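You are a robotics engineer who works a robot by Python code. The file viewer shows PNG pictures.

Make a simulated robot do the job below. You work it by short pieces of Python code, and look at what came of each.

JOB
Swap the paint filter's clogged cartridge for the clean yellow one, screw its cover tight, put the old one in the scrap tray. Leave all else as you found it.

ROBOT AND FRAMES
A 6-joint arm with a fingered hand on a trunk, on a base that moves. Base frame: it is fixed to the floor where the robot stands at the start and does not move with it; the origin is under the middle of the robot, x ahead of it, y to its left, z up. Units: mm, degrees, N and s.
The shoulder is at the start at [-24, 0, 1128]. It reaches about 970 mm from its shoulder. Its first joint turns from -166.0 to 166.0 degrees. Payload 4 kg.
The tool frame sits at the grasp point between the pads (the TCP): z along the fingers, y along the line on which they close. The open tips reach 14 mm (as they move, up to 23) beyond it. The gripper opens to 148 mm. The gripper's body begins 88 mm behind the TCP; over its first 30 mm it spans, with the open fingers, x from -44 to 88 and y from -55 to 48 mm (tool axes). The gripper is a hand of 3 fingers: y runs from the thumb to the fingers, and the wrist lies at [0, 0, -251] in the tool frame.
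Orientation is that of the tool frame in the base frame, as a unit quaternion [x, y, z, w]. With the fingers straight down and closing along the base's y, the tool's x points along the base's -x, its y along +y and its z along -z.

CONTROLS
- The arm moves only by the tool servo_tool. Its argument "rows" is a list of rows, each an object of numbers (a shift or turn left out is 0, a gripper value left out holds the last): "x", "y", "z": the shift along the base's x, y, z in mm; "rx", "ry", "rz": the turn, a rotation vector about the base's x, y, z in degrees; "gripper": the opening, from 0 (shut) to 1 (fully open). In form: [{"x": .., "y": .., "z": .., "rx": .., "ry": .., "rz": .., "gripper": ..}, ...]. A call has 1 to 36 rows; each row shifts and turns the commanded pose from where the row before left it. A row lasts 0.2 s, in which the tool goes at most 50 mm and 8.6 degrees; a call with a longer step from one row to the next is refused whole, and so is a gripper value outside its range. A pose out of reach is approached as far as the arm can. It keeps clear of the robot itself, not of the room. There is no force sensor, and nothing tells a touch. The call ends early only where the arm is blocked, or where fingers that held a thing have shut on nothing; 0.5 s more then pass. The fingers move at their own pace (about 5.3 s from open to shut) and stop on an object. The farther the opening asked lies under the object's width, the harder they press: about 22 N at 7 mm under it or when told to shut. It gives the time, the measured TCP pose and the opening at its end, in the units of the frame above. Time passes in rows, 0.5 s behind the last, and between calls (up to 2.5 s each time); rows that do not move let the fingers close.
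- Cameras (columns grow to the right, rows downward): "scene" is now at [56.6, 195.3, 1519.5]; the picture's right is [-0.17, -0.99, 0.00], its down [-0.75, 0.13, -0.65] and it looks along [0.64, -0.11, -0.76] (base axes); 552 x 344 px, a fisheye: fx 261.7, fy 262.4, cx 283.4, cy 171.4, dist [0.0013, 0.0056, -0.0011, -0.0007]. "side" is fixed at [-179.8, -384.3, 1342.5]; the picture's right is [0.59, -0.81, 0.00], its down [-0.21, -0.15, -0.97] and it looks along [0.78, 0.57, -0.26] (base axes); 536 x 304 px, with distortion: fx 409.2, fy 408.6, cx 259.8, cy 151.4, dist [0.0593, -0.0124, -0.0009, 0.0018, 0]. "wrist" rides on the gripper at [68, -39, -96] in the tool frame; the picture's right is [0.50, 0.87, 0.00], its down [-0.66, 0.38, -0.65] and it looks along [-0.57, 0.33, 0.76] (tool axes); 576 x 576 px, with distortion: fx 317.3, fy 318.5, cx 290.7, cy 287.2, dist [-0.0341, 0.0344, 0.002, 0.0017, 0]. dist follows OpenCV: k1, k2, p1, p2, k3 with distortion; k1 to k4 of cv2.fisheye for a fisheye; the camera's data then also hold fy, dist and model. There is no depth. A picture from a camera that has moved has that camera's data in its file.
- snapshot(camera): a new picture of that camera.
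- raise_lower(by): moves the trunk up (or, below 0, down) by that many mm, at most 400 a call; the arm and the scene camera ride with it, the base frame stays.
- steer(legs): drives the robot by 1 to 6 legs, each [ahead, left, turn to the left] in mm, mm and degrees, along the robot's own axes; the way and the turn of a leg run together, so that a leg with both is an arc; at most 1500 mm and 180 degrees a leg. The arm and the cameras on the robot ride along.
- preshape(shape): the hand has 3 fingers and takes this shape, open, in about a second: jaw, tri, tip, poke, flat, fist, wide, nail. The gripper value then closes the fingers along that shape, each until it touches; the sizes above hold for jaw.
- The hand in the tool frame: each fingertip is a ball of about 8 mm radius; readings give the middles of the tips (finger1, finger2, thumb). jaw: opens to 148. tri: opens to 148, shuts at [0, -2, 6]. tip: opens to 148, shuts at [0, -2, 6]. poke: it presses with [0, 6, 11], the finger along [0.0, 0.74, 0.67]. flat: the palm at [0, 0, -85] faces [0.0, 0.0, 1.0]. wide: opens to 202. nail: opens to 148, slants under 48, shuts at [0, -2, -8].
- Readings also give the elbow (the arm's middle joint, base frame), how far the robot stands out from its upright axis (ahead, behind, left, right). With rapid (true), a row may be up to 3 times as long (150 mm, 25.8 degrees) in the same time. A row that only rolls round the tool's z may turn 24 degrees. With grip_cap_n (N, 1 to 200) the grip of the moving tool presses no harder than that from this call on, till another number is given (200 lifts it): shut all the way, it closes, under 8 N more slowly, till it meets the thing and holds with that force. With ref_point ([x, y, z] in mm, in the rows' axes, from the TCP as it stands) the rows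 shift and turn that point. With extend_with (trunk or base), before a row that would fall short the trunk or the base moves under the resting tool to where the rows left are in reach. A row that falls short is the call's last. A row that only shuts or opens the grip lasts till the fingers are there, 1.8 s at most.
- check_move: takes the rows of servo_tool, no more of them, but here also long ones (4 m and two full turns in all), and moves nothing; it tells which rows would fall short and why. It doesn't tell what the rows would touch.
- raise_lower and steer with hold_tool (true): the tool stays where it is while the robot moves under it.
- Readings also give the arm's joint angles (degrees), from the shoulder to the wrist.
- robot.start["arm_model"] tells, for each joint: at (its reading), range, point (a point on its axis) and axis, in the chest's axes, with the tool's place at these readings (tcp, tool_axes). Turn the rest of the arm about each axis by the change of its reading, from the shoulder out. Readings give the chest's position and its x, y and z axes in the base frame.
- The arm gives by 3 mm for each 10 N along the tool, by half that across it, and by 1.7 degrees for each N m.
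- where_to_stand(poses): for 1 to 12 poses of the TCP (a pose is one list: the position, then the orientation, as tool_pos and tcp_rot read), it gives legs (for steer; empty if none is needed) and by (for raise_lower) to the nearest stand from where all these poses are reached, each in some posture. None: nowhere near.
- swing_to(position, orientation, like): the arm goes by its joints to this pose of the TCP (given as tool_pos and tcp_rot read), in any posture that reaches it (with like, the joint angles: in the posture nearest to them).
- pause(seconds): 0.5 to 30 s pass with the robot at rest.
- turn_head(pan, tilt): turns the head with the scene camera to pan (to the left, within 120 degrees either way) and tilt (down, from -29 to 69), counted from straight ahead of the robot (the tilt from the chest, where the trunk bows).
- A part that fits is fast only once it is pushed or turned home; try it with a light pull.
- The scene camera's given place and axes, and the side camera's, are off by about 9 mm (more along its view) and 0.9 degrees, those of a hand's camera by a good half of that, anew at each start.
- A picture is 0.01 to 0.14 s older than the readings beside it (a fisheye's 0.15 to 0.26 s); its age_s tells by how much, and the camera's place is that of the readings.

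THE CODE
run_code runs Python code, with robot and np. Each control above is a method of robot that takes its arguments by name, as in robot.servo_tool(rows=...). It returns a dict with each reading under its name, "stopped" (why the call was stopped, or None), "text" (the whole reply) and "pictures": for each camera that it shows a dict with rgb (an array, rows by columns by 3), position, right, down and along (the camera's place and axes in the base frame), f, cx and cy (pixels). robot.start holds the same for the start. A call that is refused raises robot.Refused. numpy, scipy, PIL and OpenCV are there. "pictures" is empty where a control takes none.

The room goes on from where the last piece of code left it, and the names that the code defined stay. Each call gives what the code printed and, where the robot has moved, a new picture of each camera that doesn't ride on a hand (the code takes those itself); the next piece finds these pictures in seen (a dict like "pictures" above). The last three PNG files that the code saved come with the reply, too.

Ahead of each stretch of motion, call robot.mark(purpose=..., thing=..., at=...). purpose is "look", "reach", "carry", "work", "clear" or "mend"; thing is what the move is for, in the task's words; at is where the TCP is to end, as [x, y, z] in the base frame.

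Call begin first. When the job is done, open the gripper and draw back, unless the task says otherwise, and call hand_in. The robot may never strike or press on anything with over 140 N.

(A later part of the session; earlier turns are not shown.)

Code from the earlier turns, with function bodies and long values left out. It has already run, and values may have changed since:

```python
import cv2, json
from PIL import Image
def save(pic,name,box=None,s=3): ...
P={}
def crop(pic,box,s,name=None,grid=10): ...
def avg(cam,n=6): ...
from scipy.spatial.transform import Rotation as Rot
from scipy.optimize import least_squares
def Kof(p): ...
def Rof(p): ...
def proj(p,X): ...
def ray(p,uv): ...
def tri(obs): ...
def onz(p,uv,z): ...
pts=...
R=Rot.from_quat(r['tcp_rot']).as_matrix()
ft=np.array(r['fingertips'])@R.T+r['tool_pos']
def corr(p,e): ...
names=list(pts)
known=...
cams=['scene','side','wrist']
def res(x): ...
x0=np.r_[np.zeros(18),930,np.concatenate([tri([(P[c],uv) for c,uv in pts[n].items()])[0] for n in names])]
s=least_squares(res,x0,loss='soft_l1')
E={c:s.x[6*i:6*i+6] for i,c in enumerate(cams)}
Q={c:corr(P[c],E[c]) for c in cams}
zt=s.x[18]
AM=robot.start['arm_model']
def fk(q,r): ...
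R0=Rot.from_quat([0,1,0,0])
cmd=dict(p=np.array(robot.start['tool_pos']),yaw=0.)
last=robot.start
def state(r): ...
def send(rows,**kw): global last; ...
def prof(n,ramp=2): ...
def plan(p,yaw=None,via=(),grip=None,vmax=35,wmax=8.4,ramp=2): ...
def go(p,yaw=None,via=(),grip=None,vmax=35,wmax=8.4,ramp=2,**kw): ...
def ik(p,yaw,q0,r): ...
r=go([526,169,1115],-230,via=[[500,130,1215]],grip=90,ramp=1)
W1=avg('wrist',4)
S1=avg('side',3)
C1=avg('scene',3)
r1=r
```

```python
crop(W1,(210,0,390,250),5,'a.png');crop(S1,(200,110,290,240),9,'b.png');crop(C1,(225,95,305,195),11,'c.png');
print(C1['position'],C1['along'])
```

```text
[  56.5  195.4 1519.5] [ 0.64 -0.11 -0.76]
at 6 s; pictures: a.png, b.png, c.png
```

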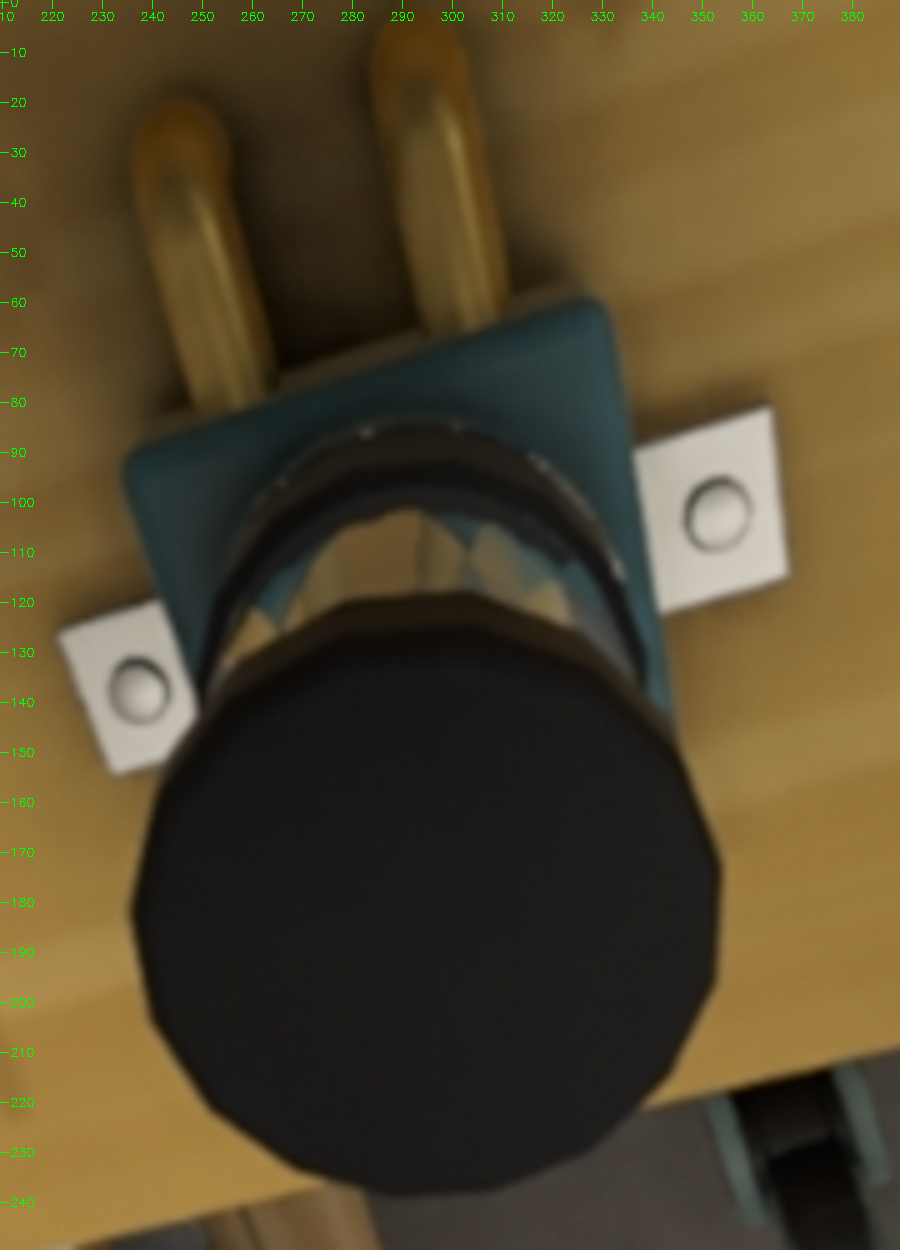

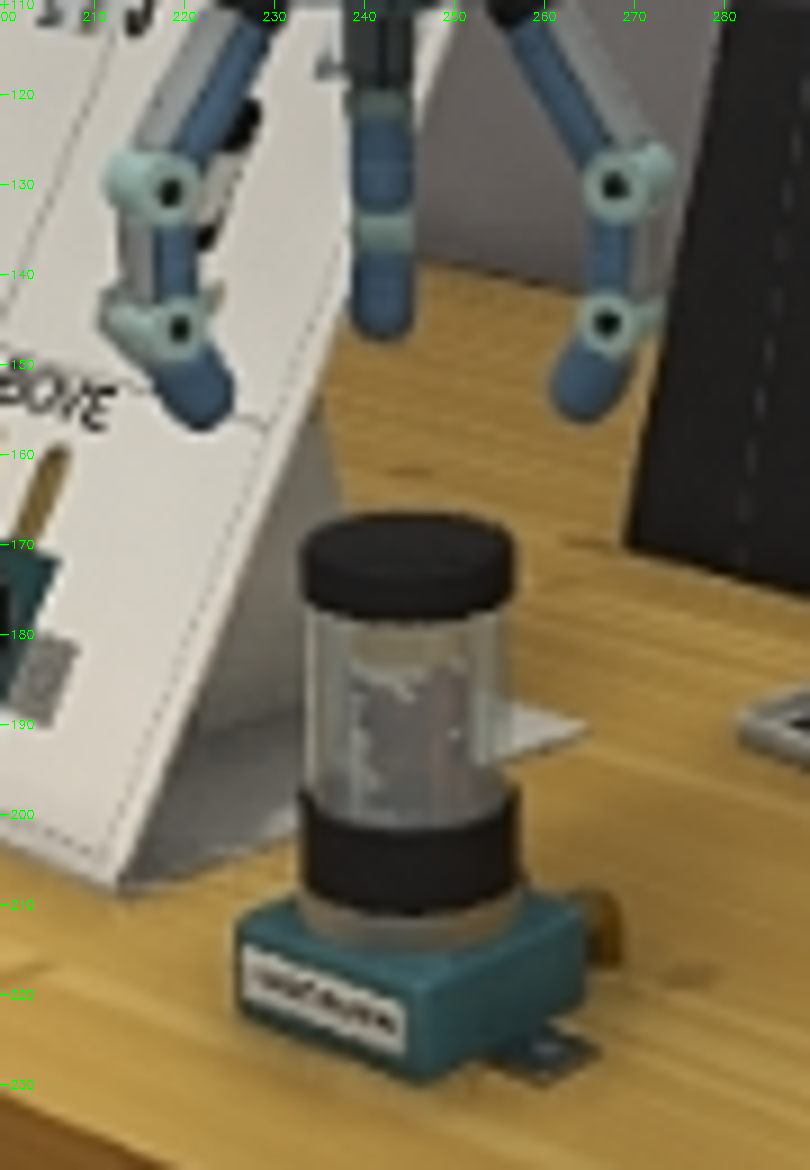

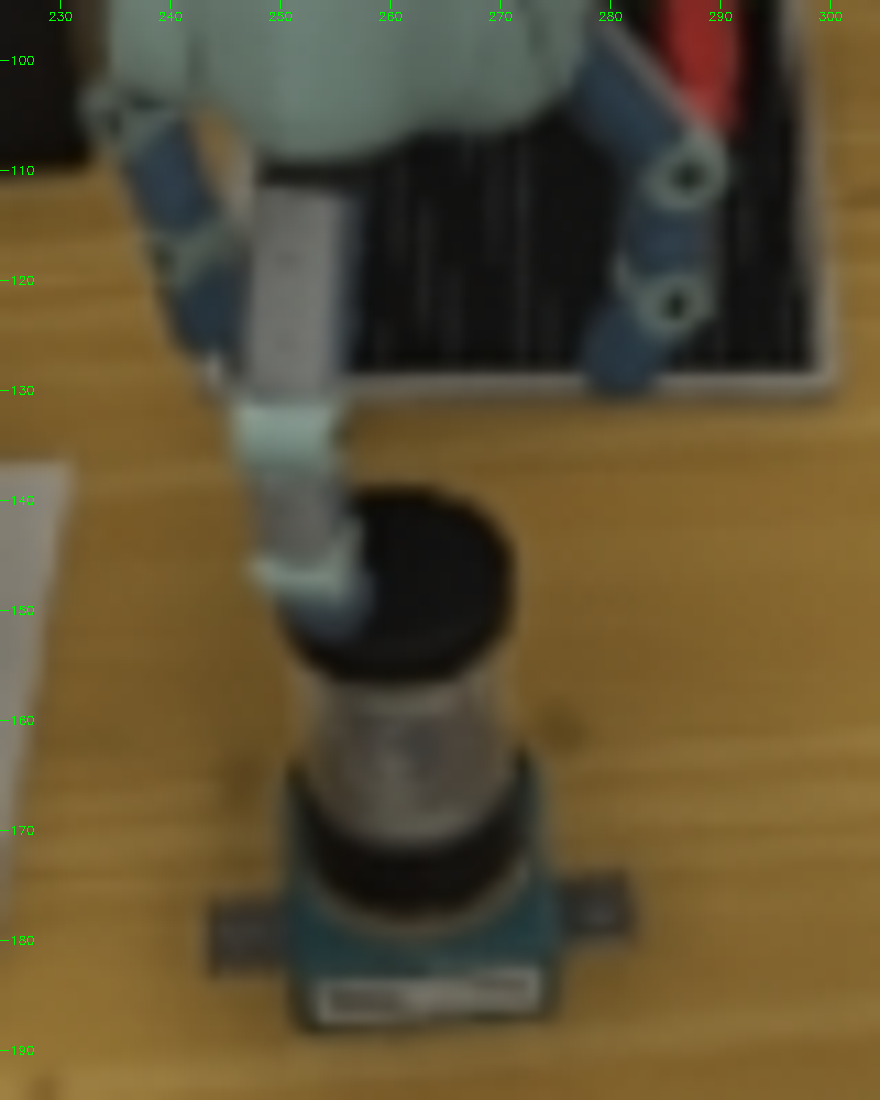

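```python
def px(o,s,*XY): return np.array(XY,float).squeeze()/s+np.array(o)-.5
def tips(r): return np.array(r['fingertips'])@Rot.from_quat(r['tcp_rot']).as_matrix().T+r['tool_pos']
ft1=tips(r1)
print(proj(S1,ft1),proj(C1,ft1),proj(W1,ft1)*2)
V={'scene':('scene',P['scene']),'side':('side',P['side']),'wrist':('wrist',P['wrist']),'W1':('wrist',W1)}
pts['bolt']['W1']=px((210,0),5,718,516)
pts['boltL']=dict(W1=px((210,0),5,139,693),scene=px((225,95),11,240,936))
pts['earRB']=dict(W1=px((210,0),5,772,405),side=px((215,155),12,625,860),wrist=px((380,295),9,160,185),scene=px((225,95),11,628,873))
pts['earRF']=dict(W1=px((210,0),5,790,576),side=px((215,155),12,543,912),wrist=px((380,295),9,250,110),scene=px((225,95),11,636,936))
pts['earLB']=dict(W1=px((210,0),5,57,633),scene=px((225,95),11,207,902))
pts['earLF']=dict(W1=px((210,0),5,113,776),scene=px((225,95),11,208,976))
pts['dot']=dict(W1=px((0,0),2,431,512),wrist=px((0,0),2,1055,554),side=px((0,0),3,468,771),scene=px((0,0),3,644,729))
pts['dot2']=dict(W1=px((0,0),2,331,614),side=px((0,0),3,309,759),scene=px((0,0),3,523,799))
known=[('side',ft[0],(329.2,143.5)),('side',ft[1],(371.8,124.8)),('side',ft[2],(450.5,146.2)),('scene',ft[0],(456.7,160.0)),('scene',ft[1],(419.4,111.2))]
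for c,L in (('side',[(221.8,153.7),(241.9,144.05),(264.3,152.9)]),('scene',[(280.8,127.4),(243.3,123.8),(254.9,149.1)])):
    pr=proj(P[c],ft1)
    for uv in L: known.append((c,ft1[np.argmin(np.linalg.norm(pr-uv,axis=1))],uv))
rim=px((210,0),5,(130,912),(150,1020),(210,1110),(298,1170),(398,1197),(495,1190),(590,1152),(668,1080),(717,980),(723,868),(682,758),(600,672),(480,628),(350,637),(235,698),(160,795))
crop(W1,(100,150,200,250),9,'a.png');crop(W1,(410,145,510,245),9,'b.png');crop(W1,(260,325,340,405),9,'c.png');
```

```text
[[266.64 152.09]
 [224.68 153.33]
 [245.02 144.13]] [[282.02 128.84]
 [255.39 149.85]
 [245.78 124.92]] [[857.67 427.98]
 [590.47 708.46]
 [331.65 422.07]]
at 6 s; pictures: a.png, b.png, c.png
```

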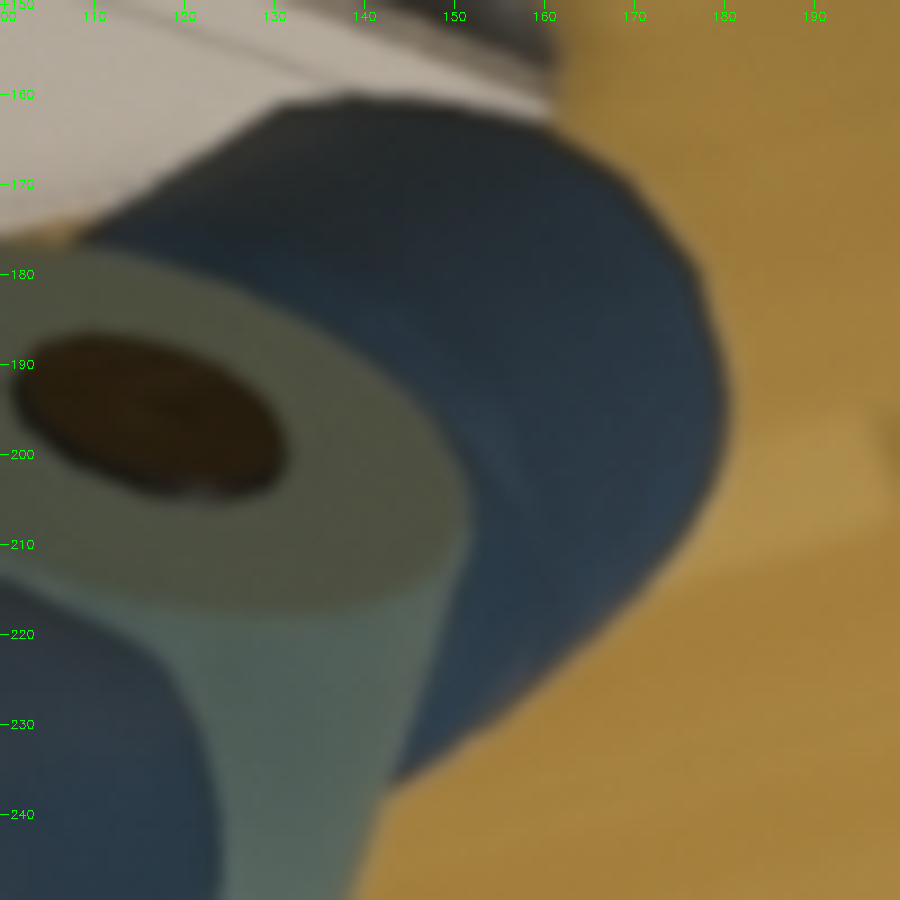

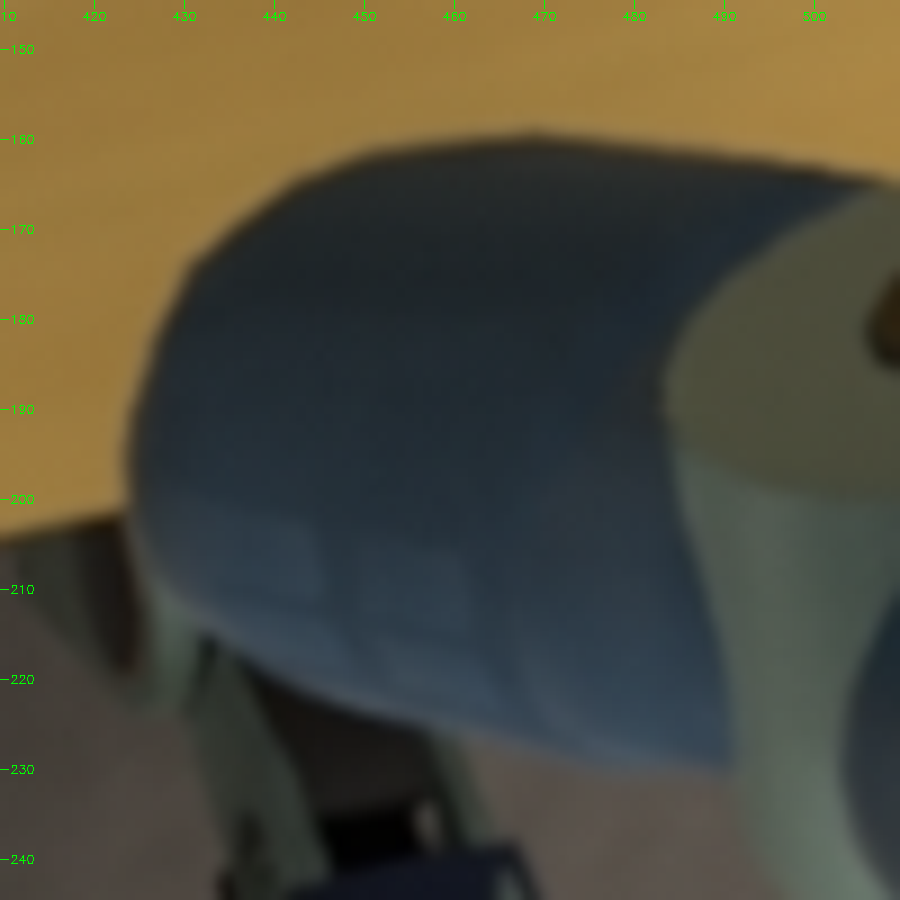

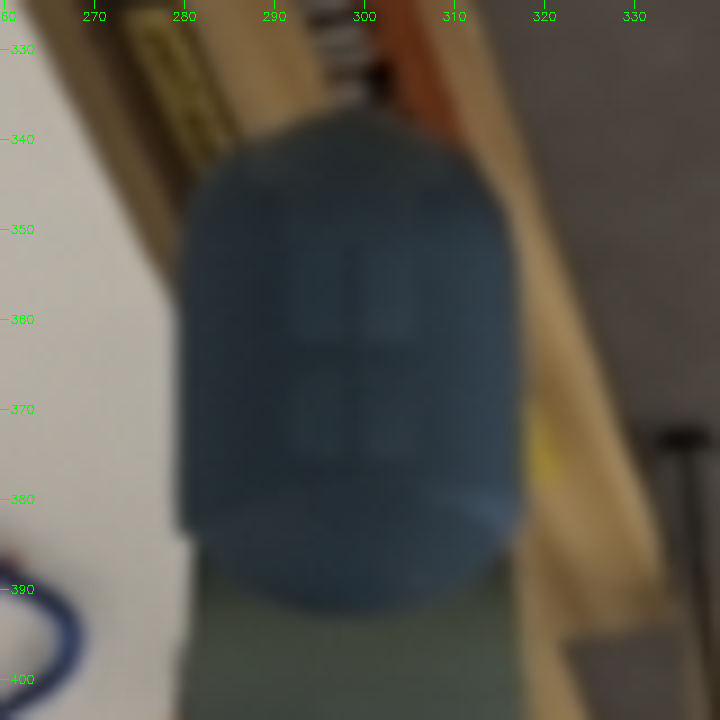

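```python
known+= [('W1',ft1[0],(456,192.5)),('W1',ft1[1],(298.5,355.5)),('W1',ft1[2],(148.5,191.5))]
circ=[('cover','W1',rim)]
def bundle(verbose=True):
    global E,X3,zt
    names=list(pts)
    def res(x,dbg=False):
        E={c:x[6*i:6*i+6] for i,c in enumerate(cams)};X=x[20:].reshape(-1,3);zt=x[18]
        Q={v:corr(p,E[c]) for v,(c,p) in V.items()};r=[]
        for c in cams:
            s=.6 if c=='wrist' else 1
            r+=list(E[c]/(s*np.array([4.5,4.5,15,.52,.52,.52])))
        for n,Xi in zip(names,X):
            for c,uv in pts[n].items():
                e=proj(Q[c],Xi)[0]-uv; r+=list(e/(.8 if c[0]=='W' else .5))
                if dbg and abs(e).max()>.9: print('  res',n,c,e)
            if n.startswith('knot'): r.append((Xi[2]-zt)/.3)
        for c,Xk,uv in known:
            e=proj(Q[c],Xk)[0]-uv; r+=list(e/(3 if c[0]=='W' else .7))
            if dbg: print('  tip',c,e)
        for n,v,uv in circ:
            Xi=X[names.index(n)];e=np.linalg.norm(onz(Q[v],uv,Xi[2])-Xi,axis=1)-x[19];r+=list(e/.6)
        return np.array(r)
    x0=np.r_[np.zeros(18),930,27,np.concatenate([tri([(V[c][1],uv) for c,uv in pts[n].items()])[0] for n in names])]
    s=least_squares(res,x0,loss='soft_l1');print(s.cost,s.x[:18].reshape(3,6),s.x[18:20])
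    if verbose: res(s.x,True)
    E={c:s.x[6*i:6*i+6] for i,c in enumerate(cams)};zt=s.x[18]
    X3=dict(zip(names,s.x[20:].reshape(-1,3)))
    for n in X3: print(n,X3[n])
bundle()
print((X3['bolt']+X3['boltL'])/2, np.mean([X3[k] for k in X3 if k.startswith('ear')],0))
```

```text
19.56533333478089 [[-5.08  1.65 10.1   0.04  0.77  0.2 ]
 [ 2.69  1.27  8.82  0.09  0.18  0.09]
 [-1.42  2.73 15.01  0.01 -0.08  0.13]] [930.71  27.35]
  res knot3 side [1.03 0.48]
  tip side [ 0.28 -0.23]
  tip side [ 0.1 -0.1]
  tip side [-0.03  0.63]
  tip scene [ 0.07 -0.07]
  tip scene [ 0.03 -0.01]
  tip side [-0.01 -0.25]
  tip side [0.54 0.12]
  tip side [-0.11 -0.77]
  tip scene [-0.31  0.24]
  tip scene [ 0.31 -0.04]
  tip scene [-1.29 -0.13]
  tip W1 [-0.41  0.57]
  tip W1 [ 0.81 -0.31]
  tip W1 [ 2.81 -1.03]
cover [ 531.12  167.25 1059.69]
yel [ 490.52 -214.86 1013.92]
bolt [526.74 121.71 934.63]
knot [567.07  23.52 930.71]
knot2 [ 671.39 -161.46  930.7 ]
knot3 [ 639.35 -118.44  930.73]
cardTR [ 685.32  254.16 1194.66]
cardBR [539.62 279.02 936.28]
cardfoot [727.65 247.24 934.59]
laptopTL [ 649.5  -169.51 1130.99]
trayC [709.45  14.97 938.85]
boltL [534.27 213.51 934.27]
earRB [537.74 111.39 933.92]
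earRF [514.83 113.27 932.88]
earLB [546.74 221.29 934.79]
earLF [523.86 223.49 933.02]
dot [393.38 328.84 851.15]
dot2 [335.07 449.62 850.58]
[530.5  167.61 934.45] [530.79 167.36 933.65]
at 6 s; pictures: none, as the robot has not moved
```

```python
robot.mark(purpose='reach',thing="paint filter's cover",at=[531.3,167.8,1058])
r=go([531.3,167.8,1058],via=[[531.3,167.8,1095]],grip=68,vmax=18,ramp=1)
W2=avg('wrist',3);r2=r
r=send([dict(gripper=44/148)])
W3=avg('wrist',3);S3=avg('side',3);r3=r
save(W2,'a.png',s=2);save(W3,'b.png',s=2);crop(S3,(200,130,290,240),9,'c.png');
print(r['text'])
```

```text
t 7.7 stopped None pos [532.5, 168.3, 1058.4] err [1.2 0.5 0.4] yaw -230.0 roterr [ 0.1   0.21 -0.05] w 68.1 
   tips [[36.4, 20.7, 5.2], [-36.7, 20.8, 6.3], [-0.1, -42.3, 5.2]] q [-17.6, 28.4, 0.0, 77.7, -2.3, 66.9, 158.4]
t 8.8 stopped None pos [532.5, 168.6, 1058.1] err [1.2 0.8 0.1] yaw -230.0 roterr [ 0.1   0.21 -0.05] w 53.0 
   tips [[26.9, 15.8, 4.9], [-28.0, 15.8, 4.9], [-0.3, -32.9, 4.8]] q [-17.6, 28.4, 0.0, 77.8, -2.3, 66.8, 158.4]
clock: 8.8
tool_pos: [532.5, 168.6, 1058.1]
tcp_rot: [0.906, -0.423, -0.002, 0.0]
width: 53.0
shape: jaw
fingertips: [[26.9, 15.8, 4.9], [-28.0, 15.8, 4.9], [-0.3, -32.9, 4.8]]
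joint angles: [-17.6, 28.4, 0.0, 77.8, -2.3, 66.8, 158.4]
elbow: [217.3, 63.8, 1411.2]
joints allow a turn about the tool's z of: [10.0, -330.0]
trunk travel left (down, up): [-277.0, 40.0]
robot x, y, heading: [-0.5, 0.3, -0.1]
stands out: [636.0, 276.0, 347.0, 260.0]
chest position: [-53.1, 0.5, 1131.9]
chest axes: [[0.9915, 0.0, -0.1298], [0.0, 1.0, -0.0001], [0.1298, 0.0001, 0.9915]]
head pan, tilt: [-9.9, 49.5]
at 9 s; pictures: scene, side, a.png, b.png, c.png
```

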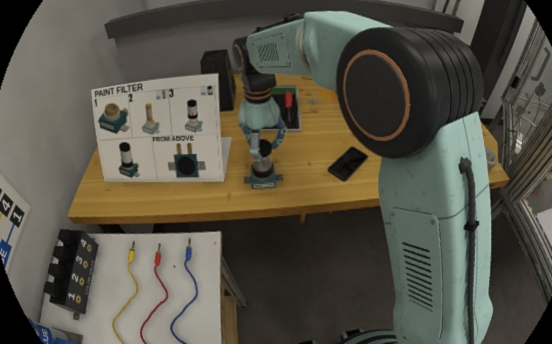

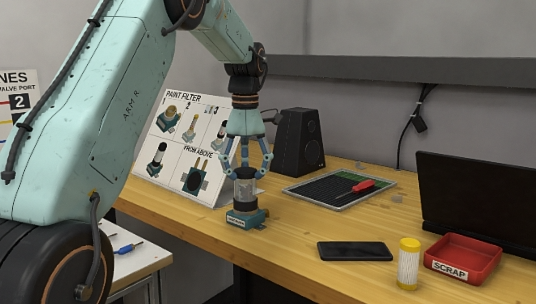

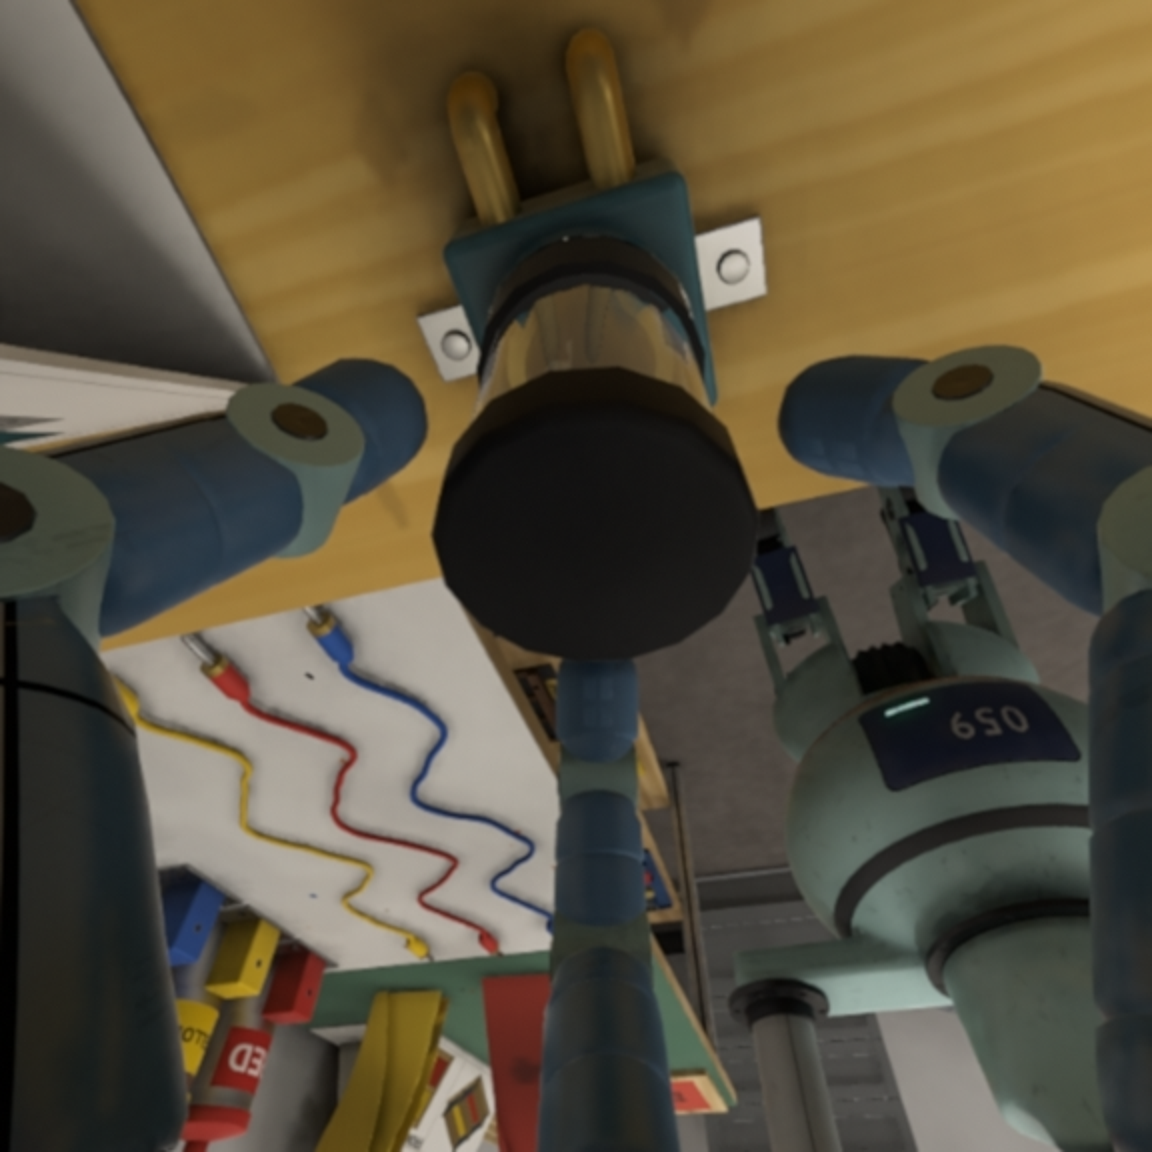

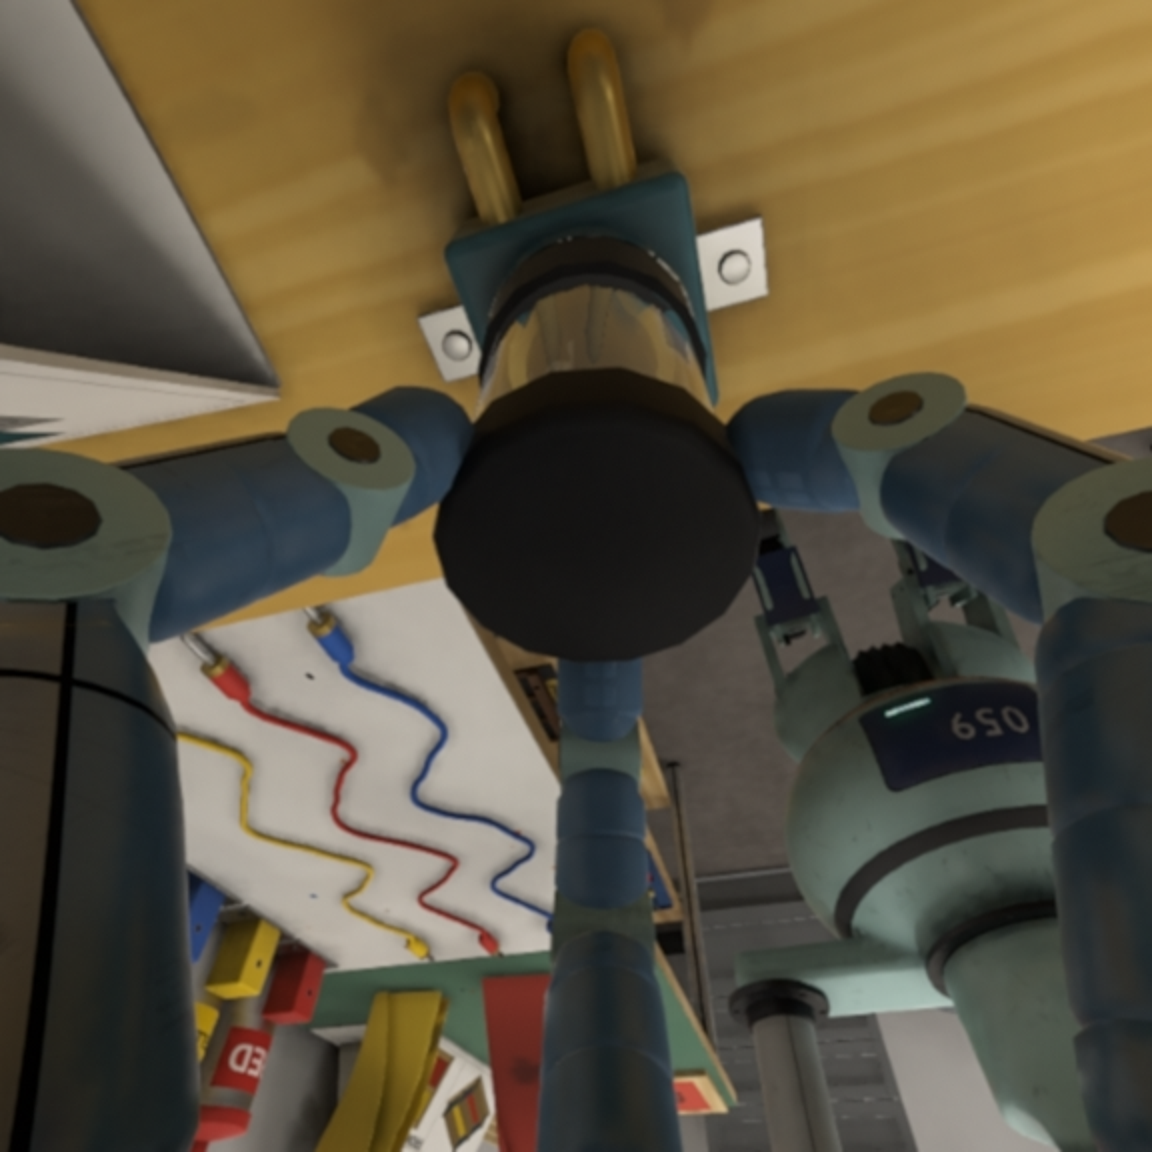

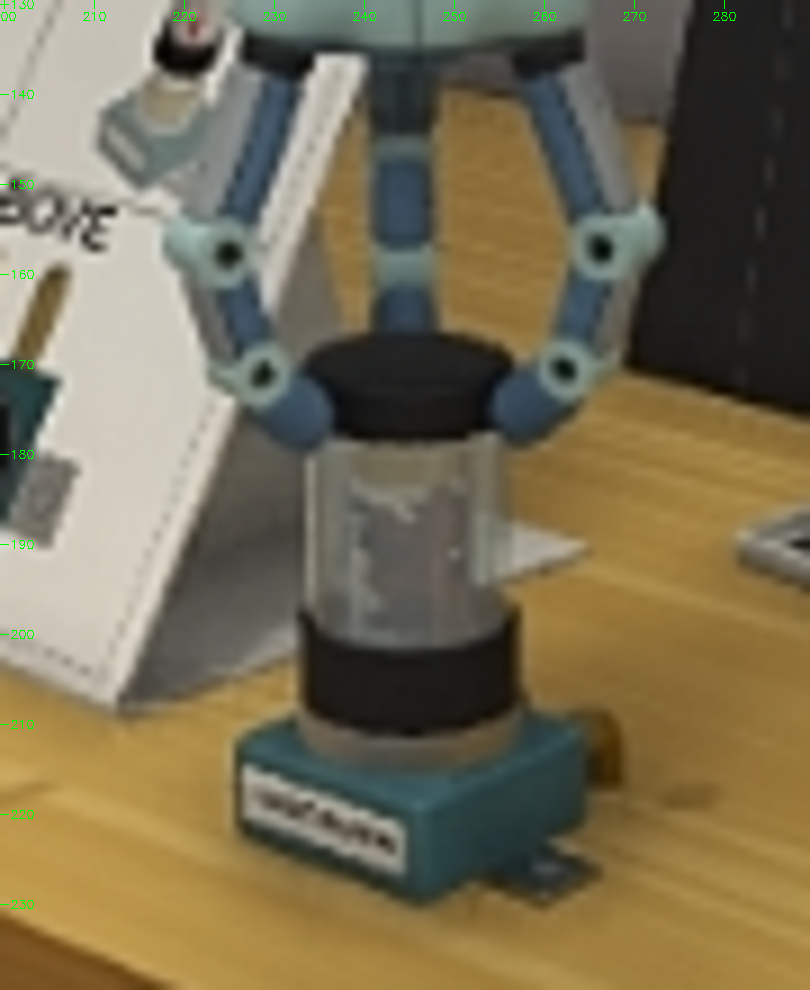

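```python
robot.mark(purpose='work',thing="paint filter's cover",at=[531.3,167.8,1061])
r=go(cmd['p']+[0,0,1.0],-110,ramp=2)
W4=avg('wrist',3);S4=avg('side',3);r4=r
save(W4,'b.png',s=2);crop(S4,(200,130,290,240),9,'c.png');
```

```text
t 12.7 stopped None pos [533.1, 169.5, 1057.7] err [ 1.8  1.7 -1.3] yaw -110.0 roterr [ 0.13 -0.19  0.21] w 52.5 
   tips [[27.2, 15.0, 4.8], [-27.2, 16.2, 5.2], [-0.3, -32.9, 4.8]] q [-17.7, 28.2, 0.0, 77.9, -2.4, 66.5, 38.3]
at 13 s; pictures: scene, side, b.png, c.png
```

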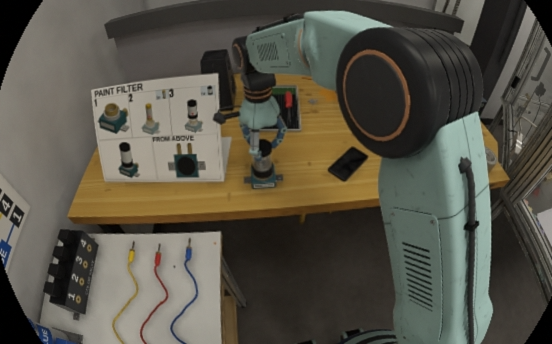

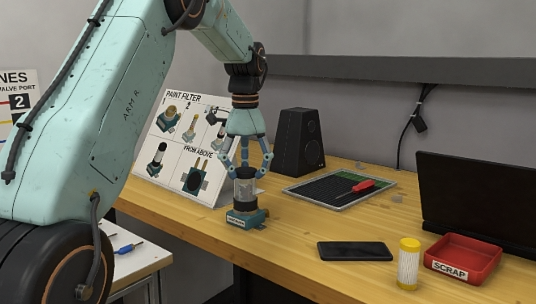

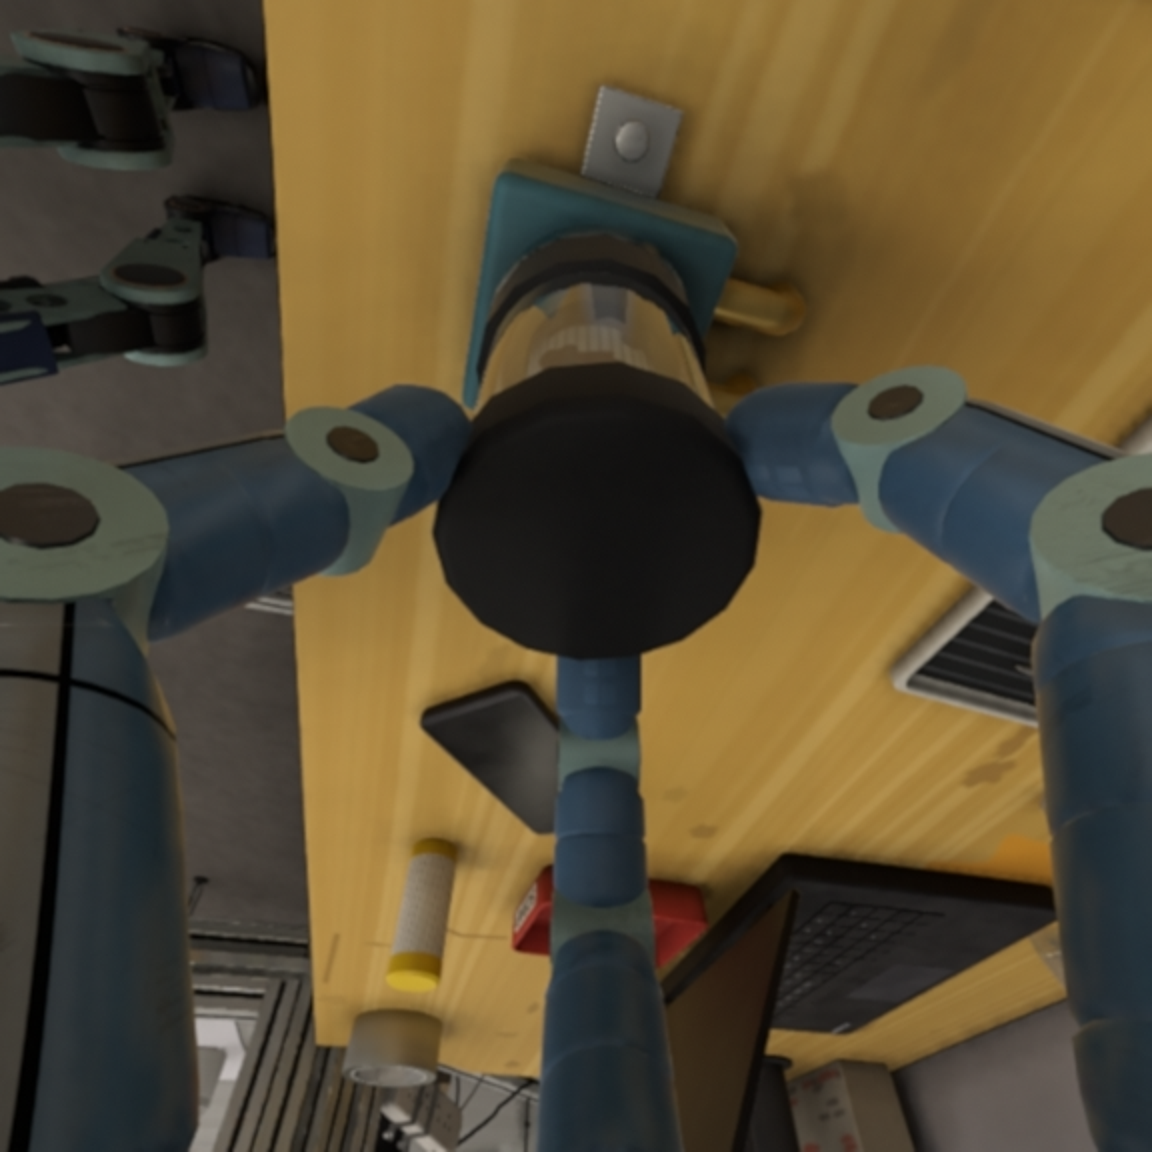

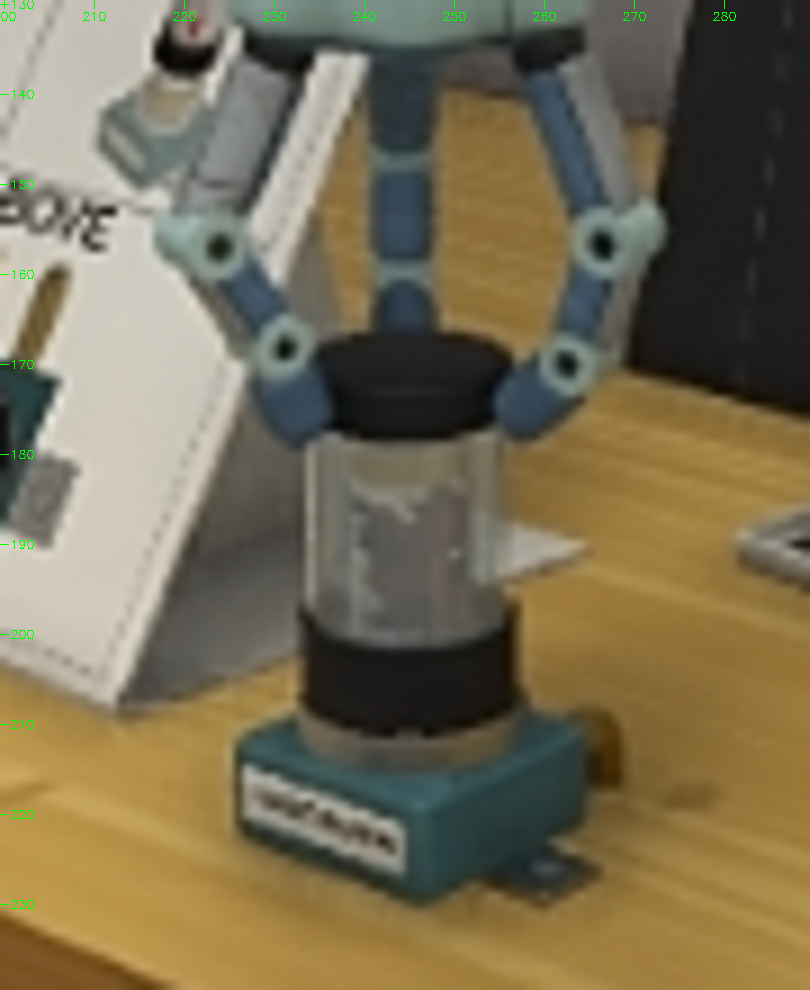

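```python
def gam(im,g=.55): return (255*(im/255.)**g).astype(np.uint8)
a=crop(W3,(205,105,395,340),4);b=crop(W4,(205,105,395,340),4)
Image.fromarray(gam(np.hstack([a,b]))).save('a.png')
def edges(S):
    g=S['rgb'][:,242:248].astype(float).mean((1,2))
    out=[]
    for y0,y1 in((162,170),(175,182),(197,205),(207,214)):
        d=np.abs(np.diff(g[y0:y1+1]));k=np.argmax(d);sl=slice(max(k-1,0),k+2);out.append(y0+.5+(np.arange(len(d))[sl]*d[sl]).sum()/d[sl].sum())
    return np.array(out)
for S in(S1,S3,S4):print(edges(S))
```

```text
[166.39 178.8  201.66 211.54]
[166.28 178.79 201.67 211.54]
[166.05 178.68 201.41 211.45]
at 13 s; pictures: a.png
```

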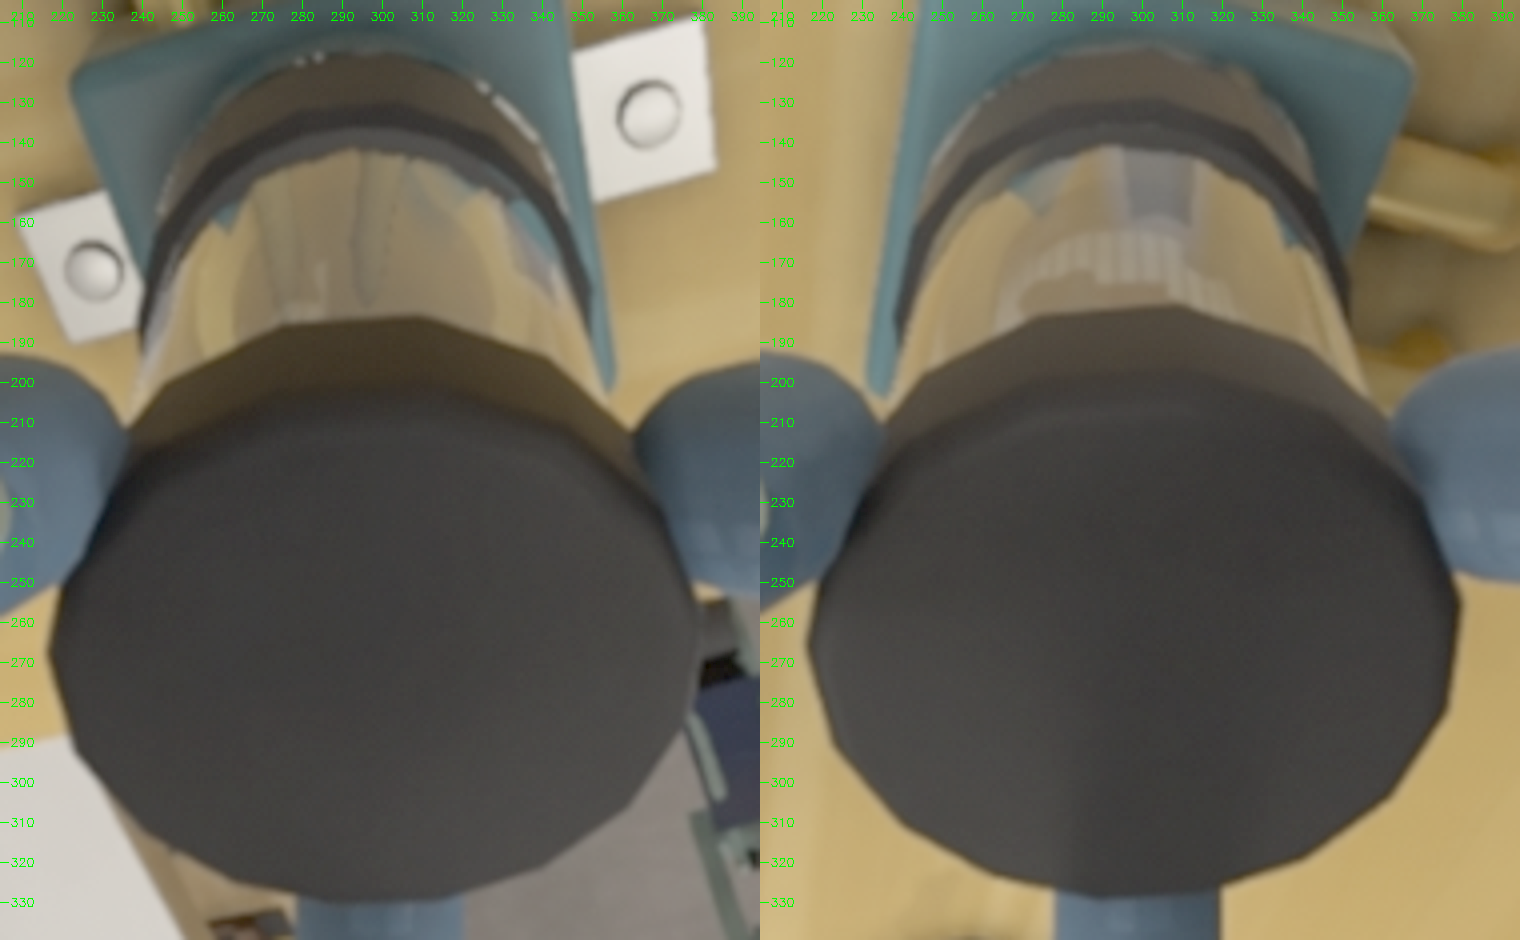

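```python
r=go(cmd['p']+[0.3,0.3,3.0],95,ramp=2)
W5=avg('wrist',3);S5=avg('side',3);r5=r
print(edges(S5))
save(W5,'b.png',s=2);crop(S5,(200,130,290,240),9,'c.png');
```

```text
t 18.4 stopped None pos [530.4, 167.9, 1059.7] err [-1.2 -0.2 -2.3] yaw 95.0 roterr [0.15 0.33 0.43] w 52.7 
   tips [[27.0, 14.7, 5.8], [-28.3, 14.6, 4.8], [-0.4, -34.3, 5.4]] q [-17.6, 28.3, 0.0, 77.6, -2.3, 67.4, -167.0]
[165.51 178.41 200.81 211.47]
at 18 s; pictures: scene, side, b.png, c.png
```

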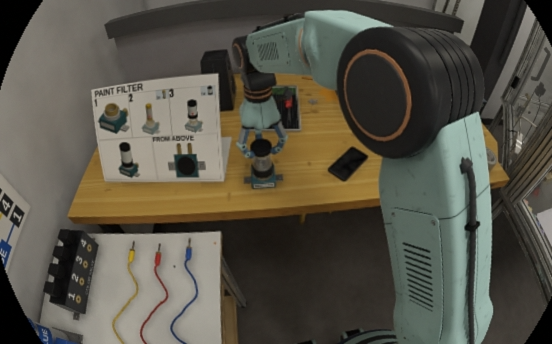

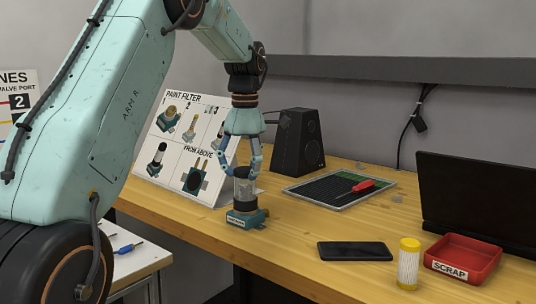

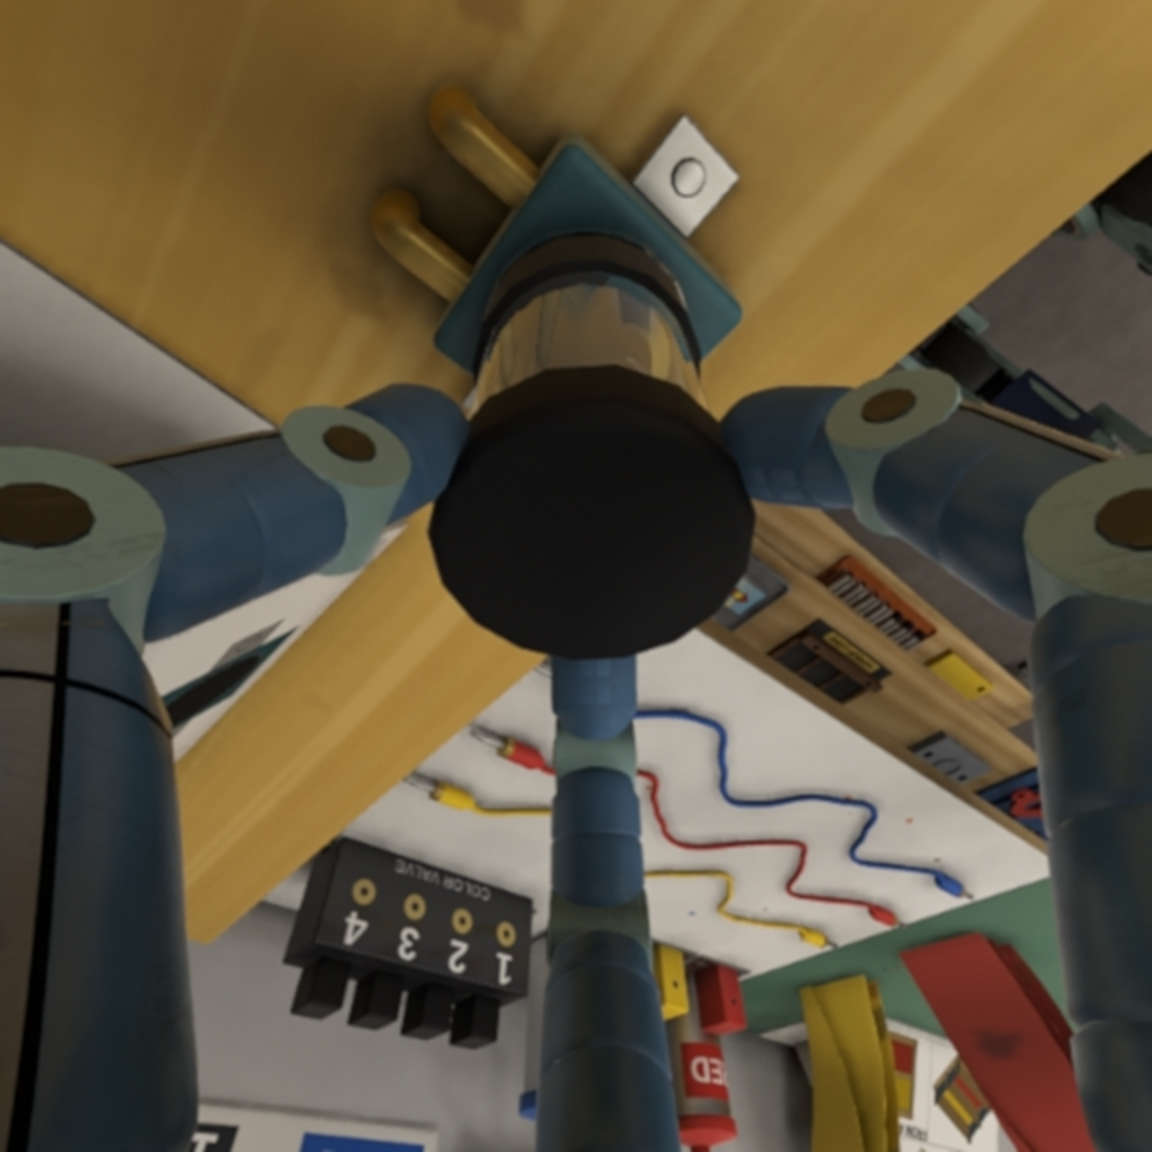

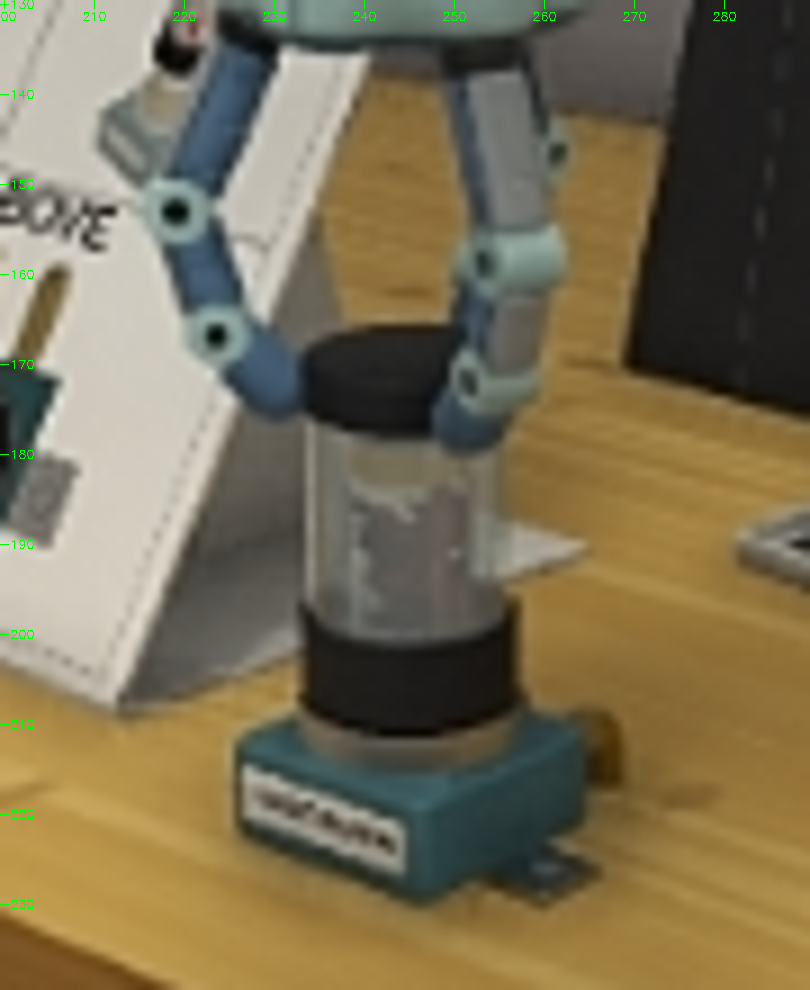

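```python
def roll(dy,wmax=23.5):
    n=1
    while prof(n,1).max()*abs(dy)>wmax:n+=1
    return [dict(rz=float(dy*f)) for f in prof(n,1)]
robot.mark(purpose='work',thing="paint filter's cover",at=[531.6,168.1,1060])
r=send([dict(z=-2.2),dict(gripper=66/148)]+roll(-315)+[dict(gripper=44/148)])
W6=avg('wrist',3);S6=avg('side',3);r6=r;print(edges(S6))
r=go(cmd['p']+[0,0,3.5],-90,ramp=2)
W7=avg('wrist',3);S7=avg('side',3);r7=r
print(edges(S7))
save(W6,'a.png',s=2);save(W7,'b.png',s=2);crop(S7,(200,130,290,240),9,'c.png');
```

```text
t 24.1 stopped None pos [532.0, 167.6, 1059.8] err [ 0.4 -0.5  0. ] yaw -220.0 roterr [0.04 0.11 0.12] w 53.3 
   tips [[27.0, 14.7, 5.8], [-28.3, 15.6, 5.1], [-0.4, -34.3, 5.4]] q [-17.7, 28.2, 0.0, 77.8, -2.5, 66.9, 148.4]
[165.44 178.4  200.81 211.49]
t 28.0 stopped None pos [533.3, 169.3, 1060.6] err [ 1.7  1.2 -2.7] yaw -90.0 roterr [-0.08 -0.08 -0.  ] w 53.0 
   tips [[26.7, 15.8, 5.6], [-27.4, 16.0, 5.1], [-0.1, -32.7, 5.4]] q [-17.8, 28.1, 0.0, 77.7, -2.6, 66.9, 18.6]
[165.18 177.59 200.68 211.53]
at 28 s; pictures: scene, side, a.png, b.png, c.png
```

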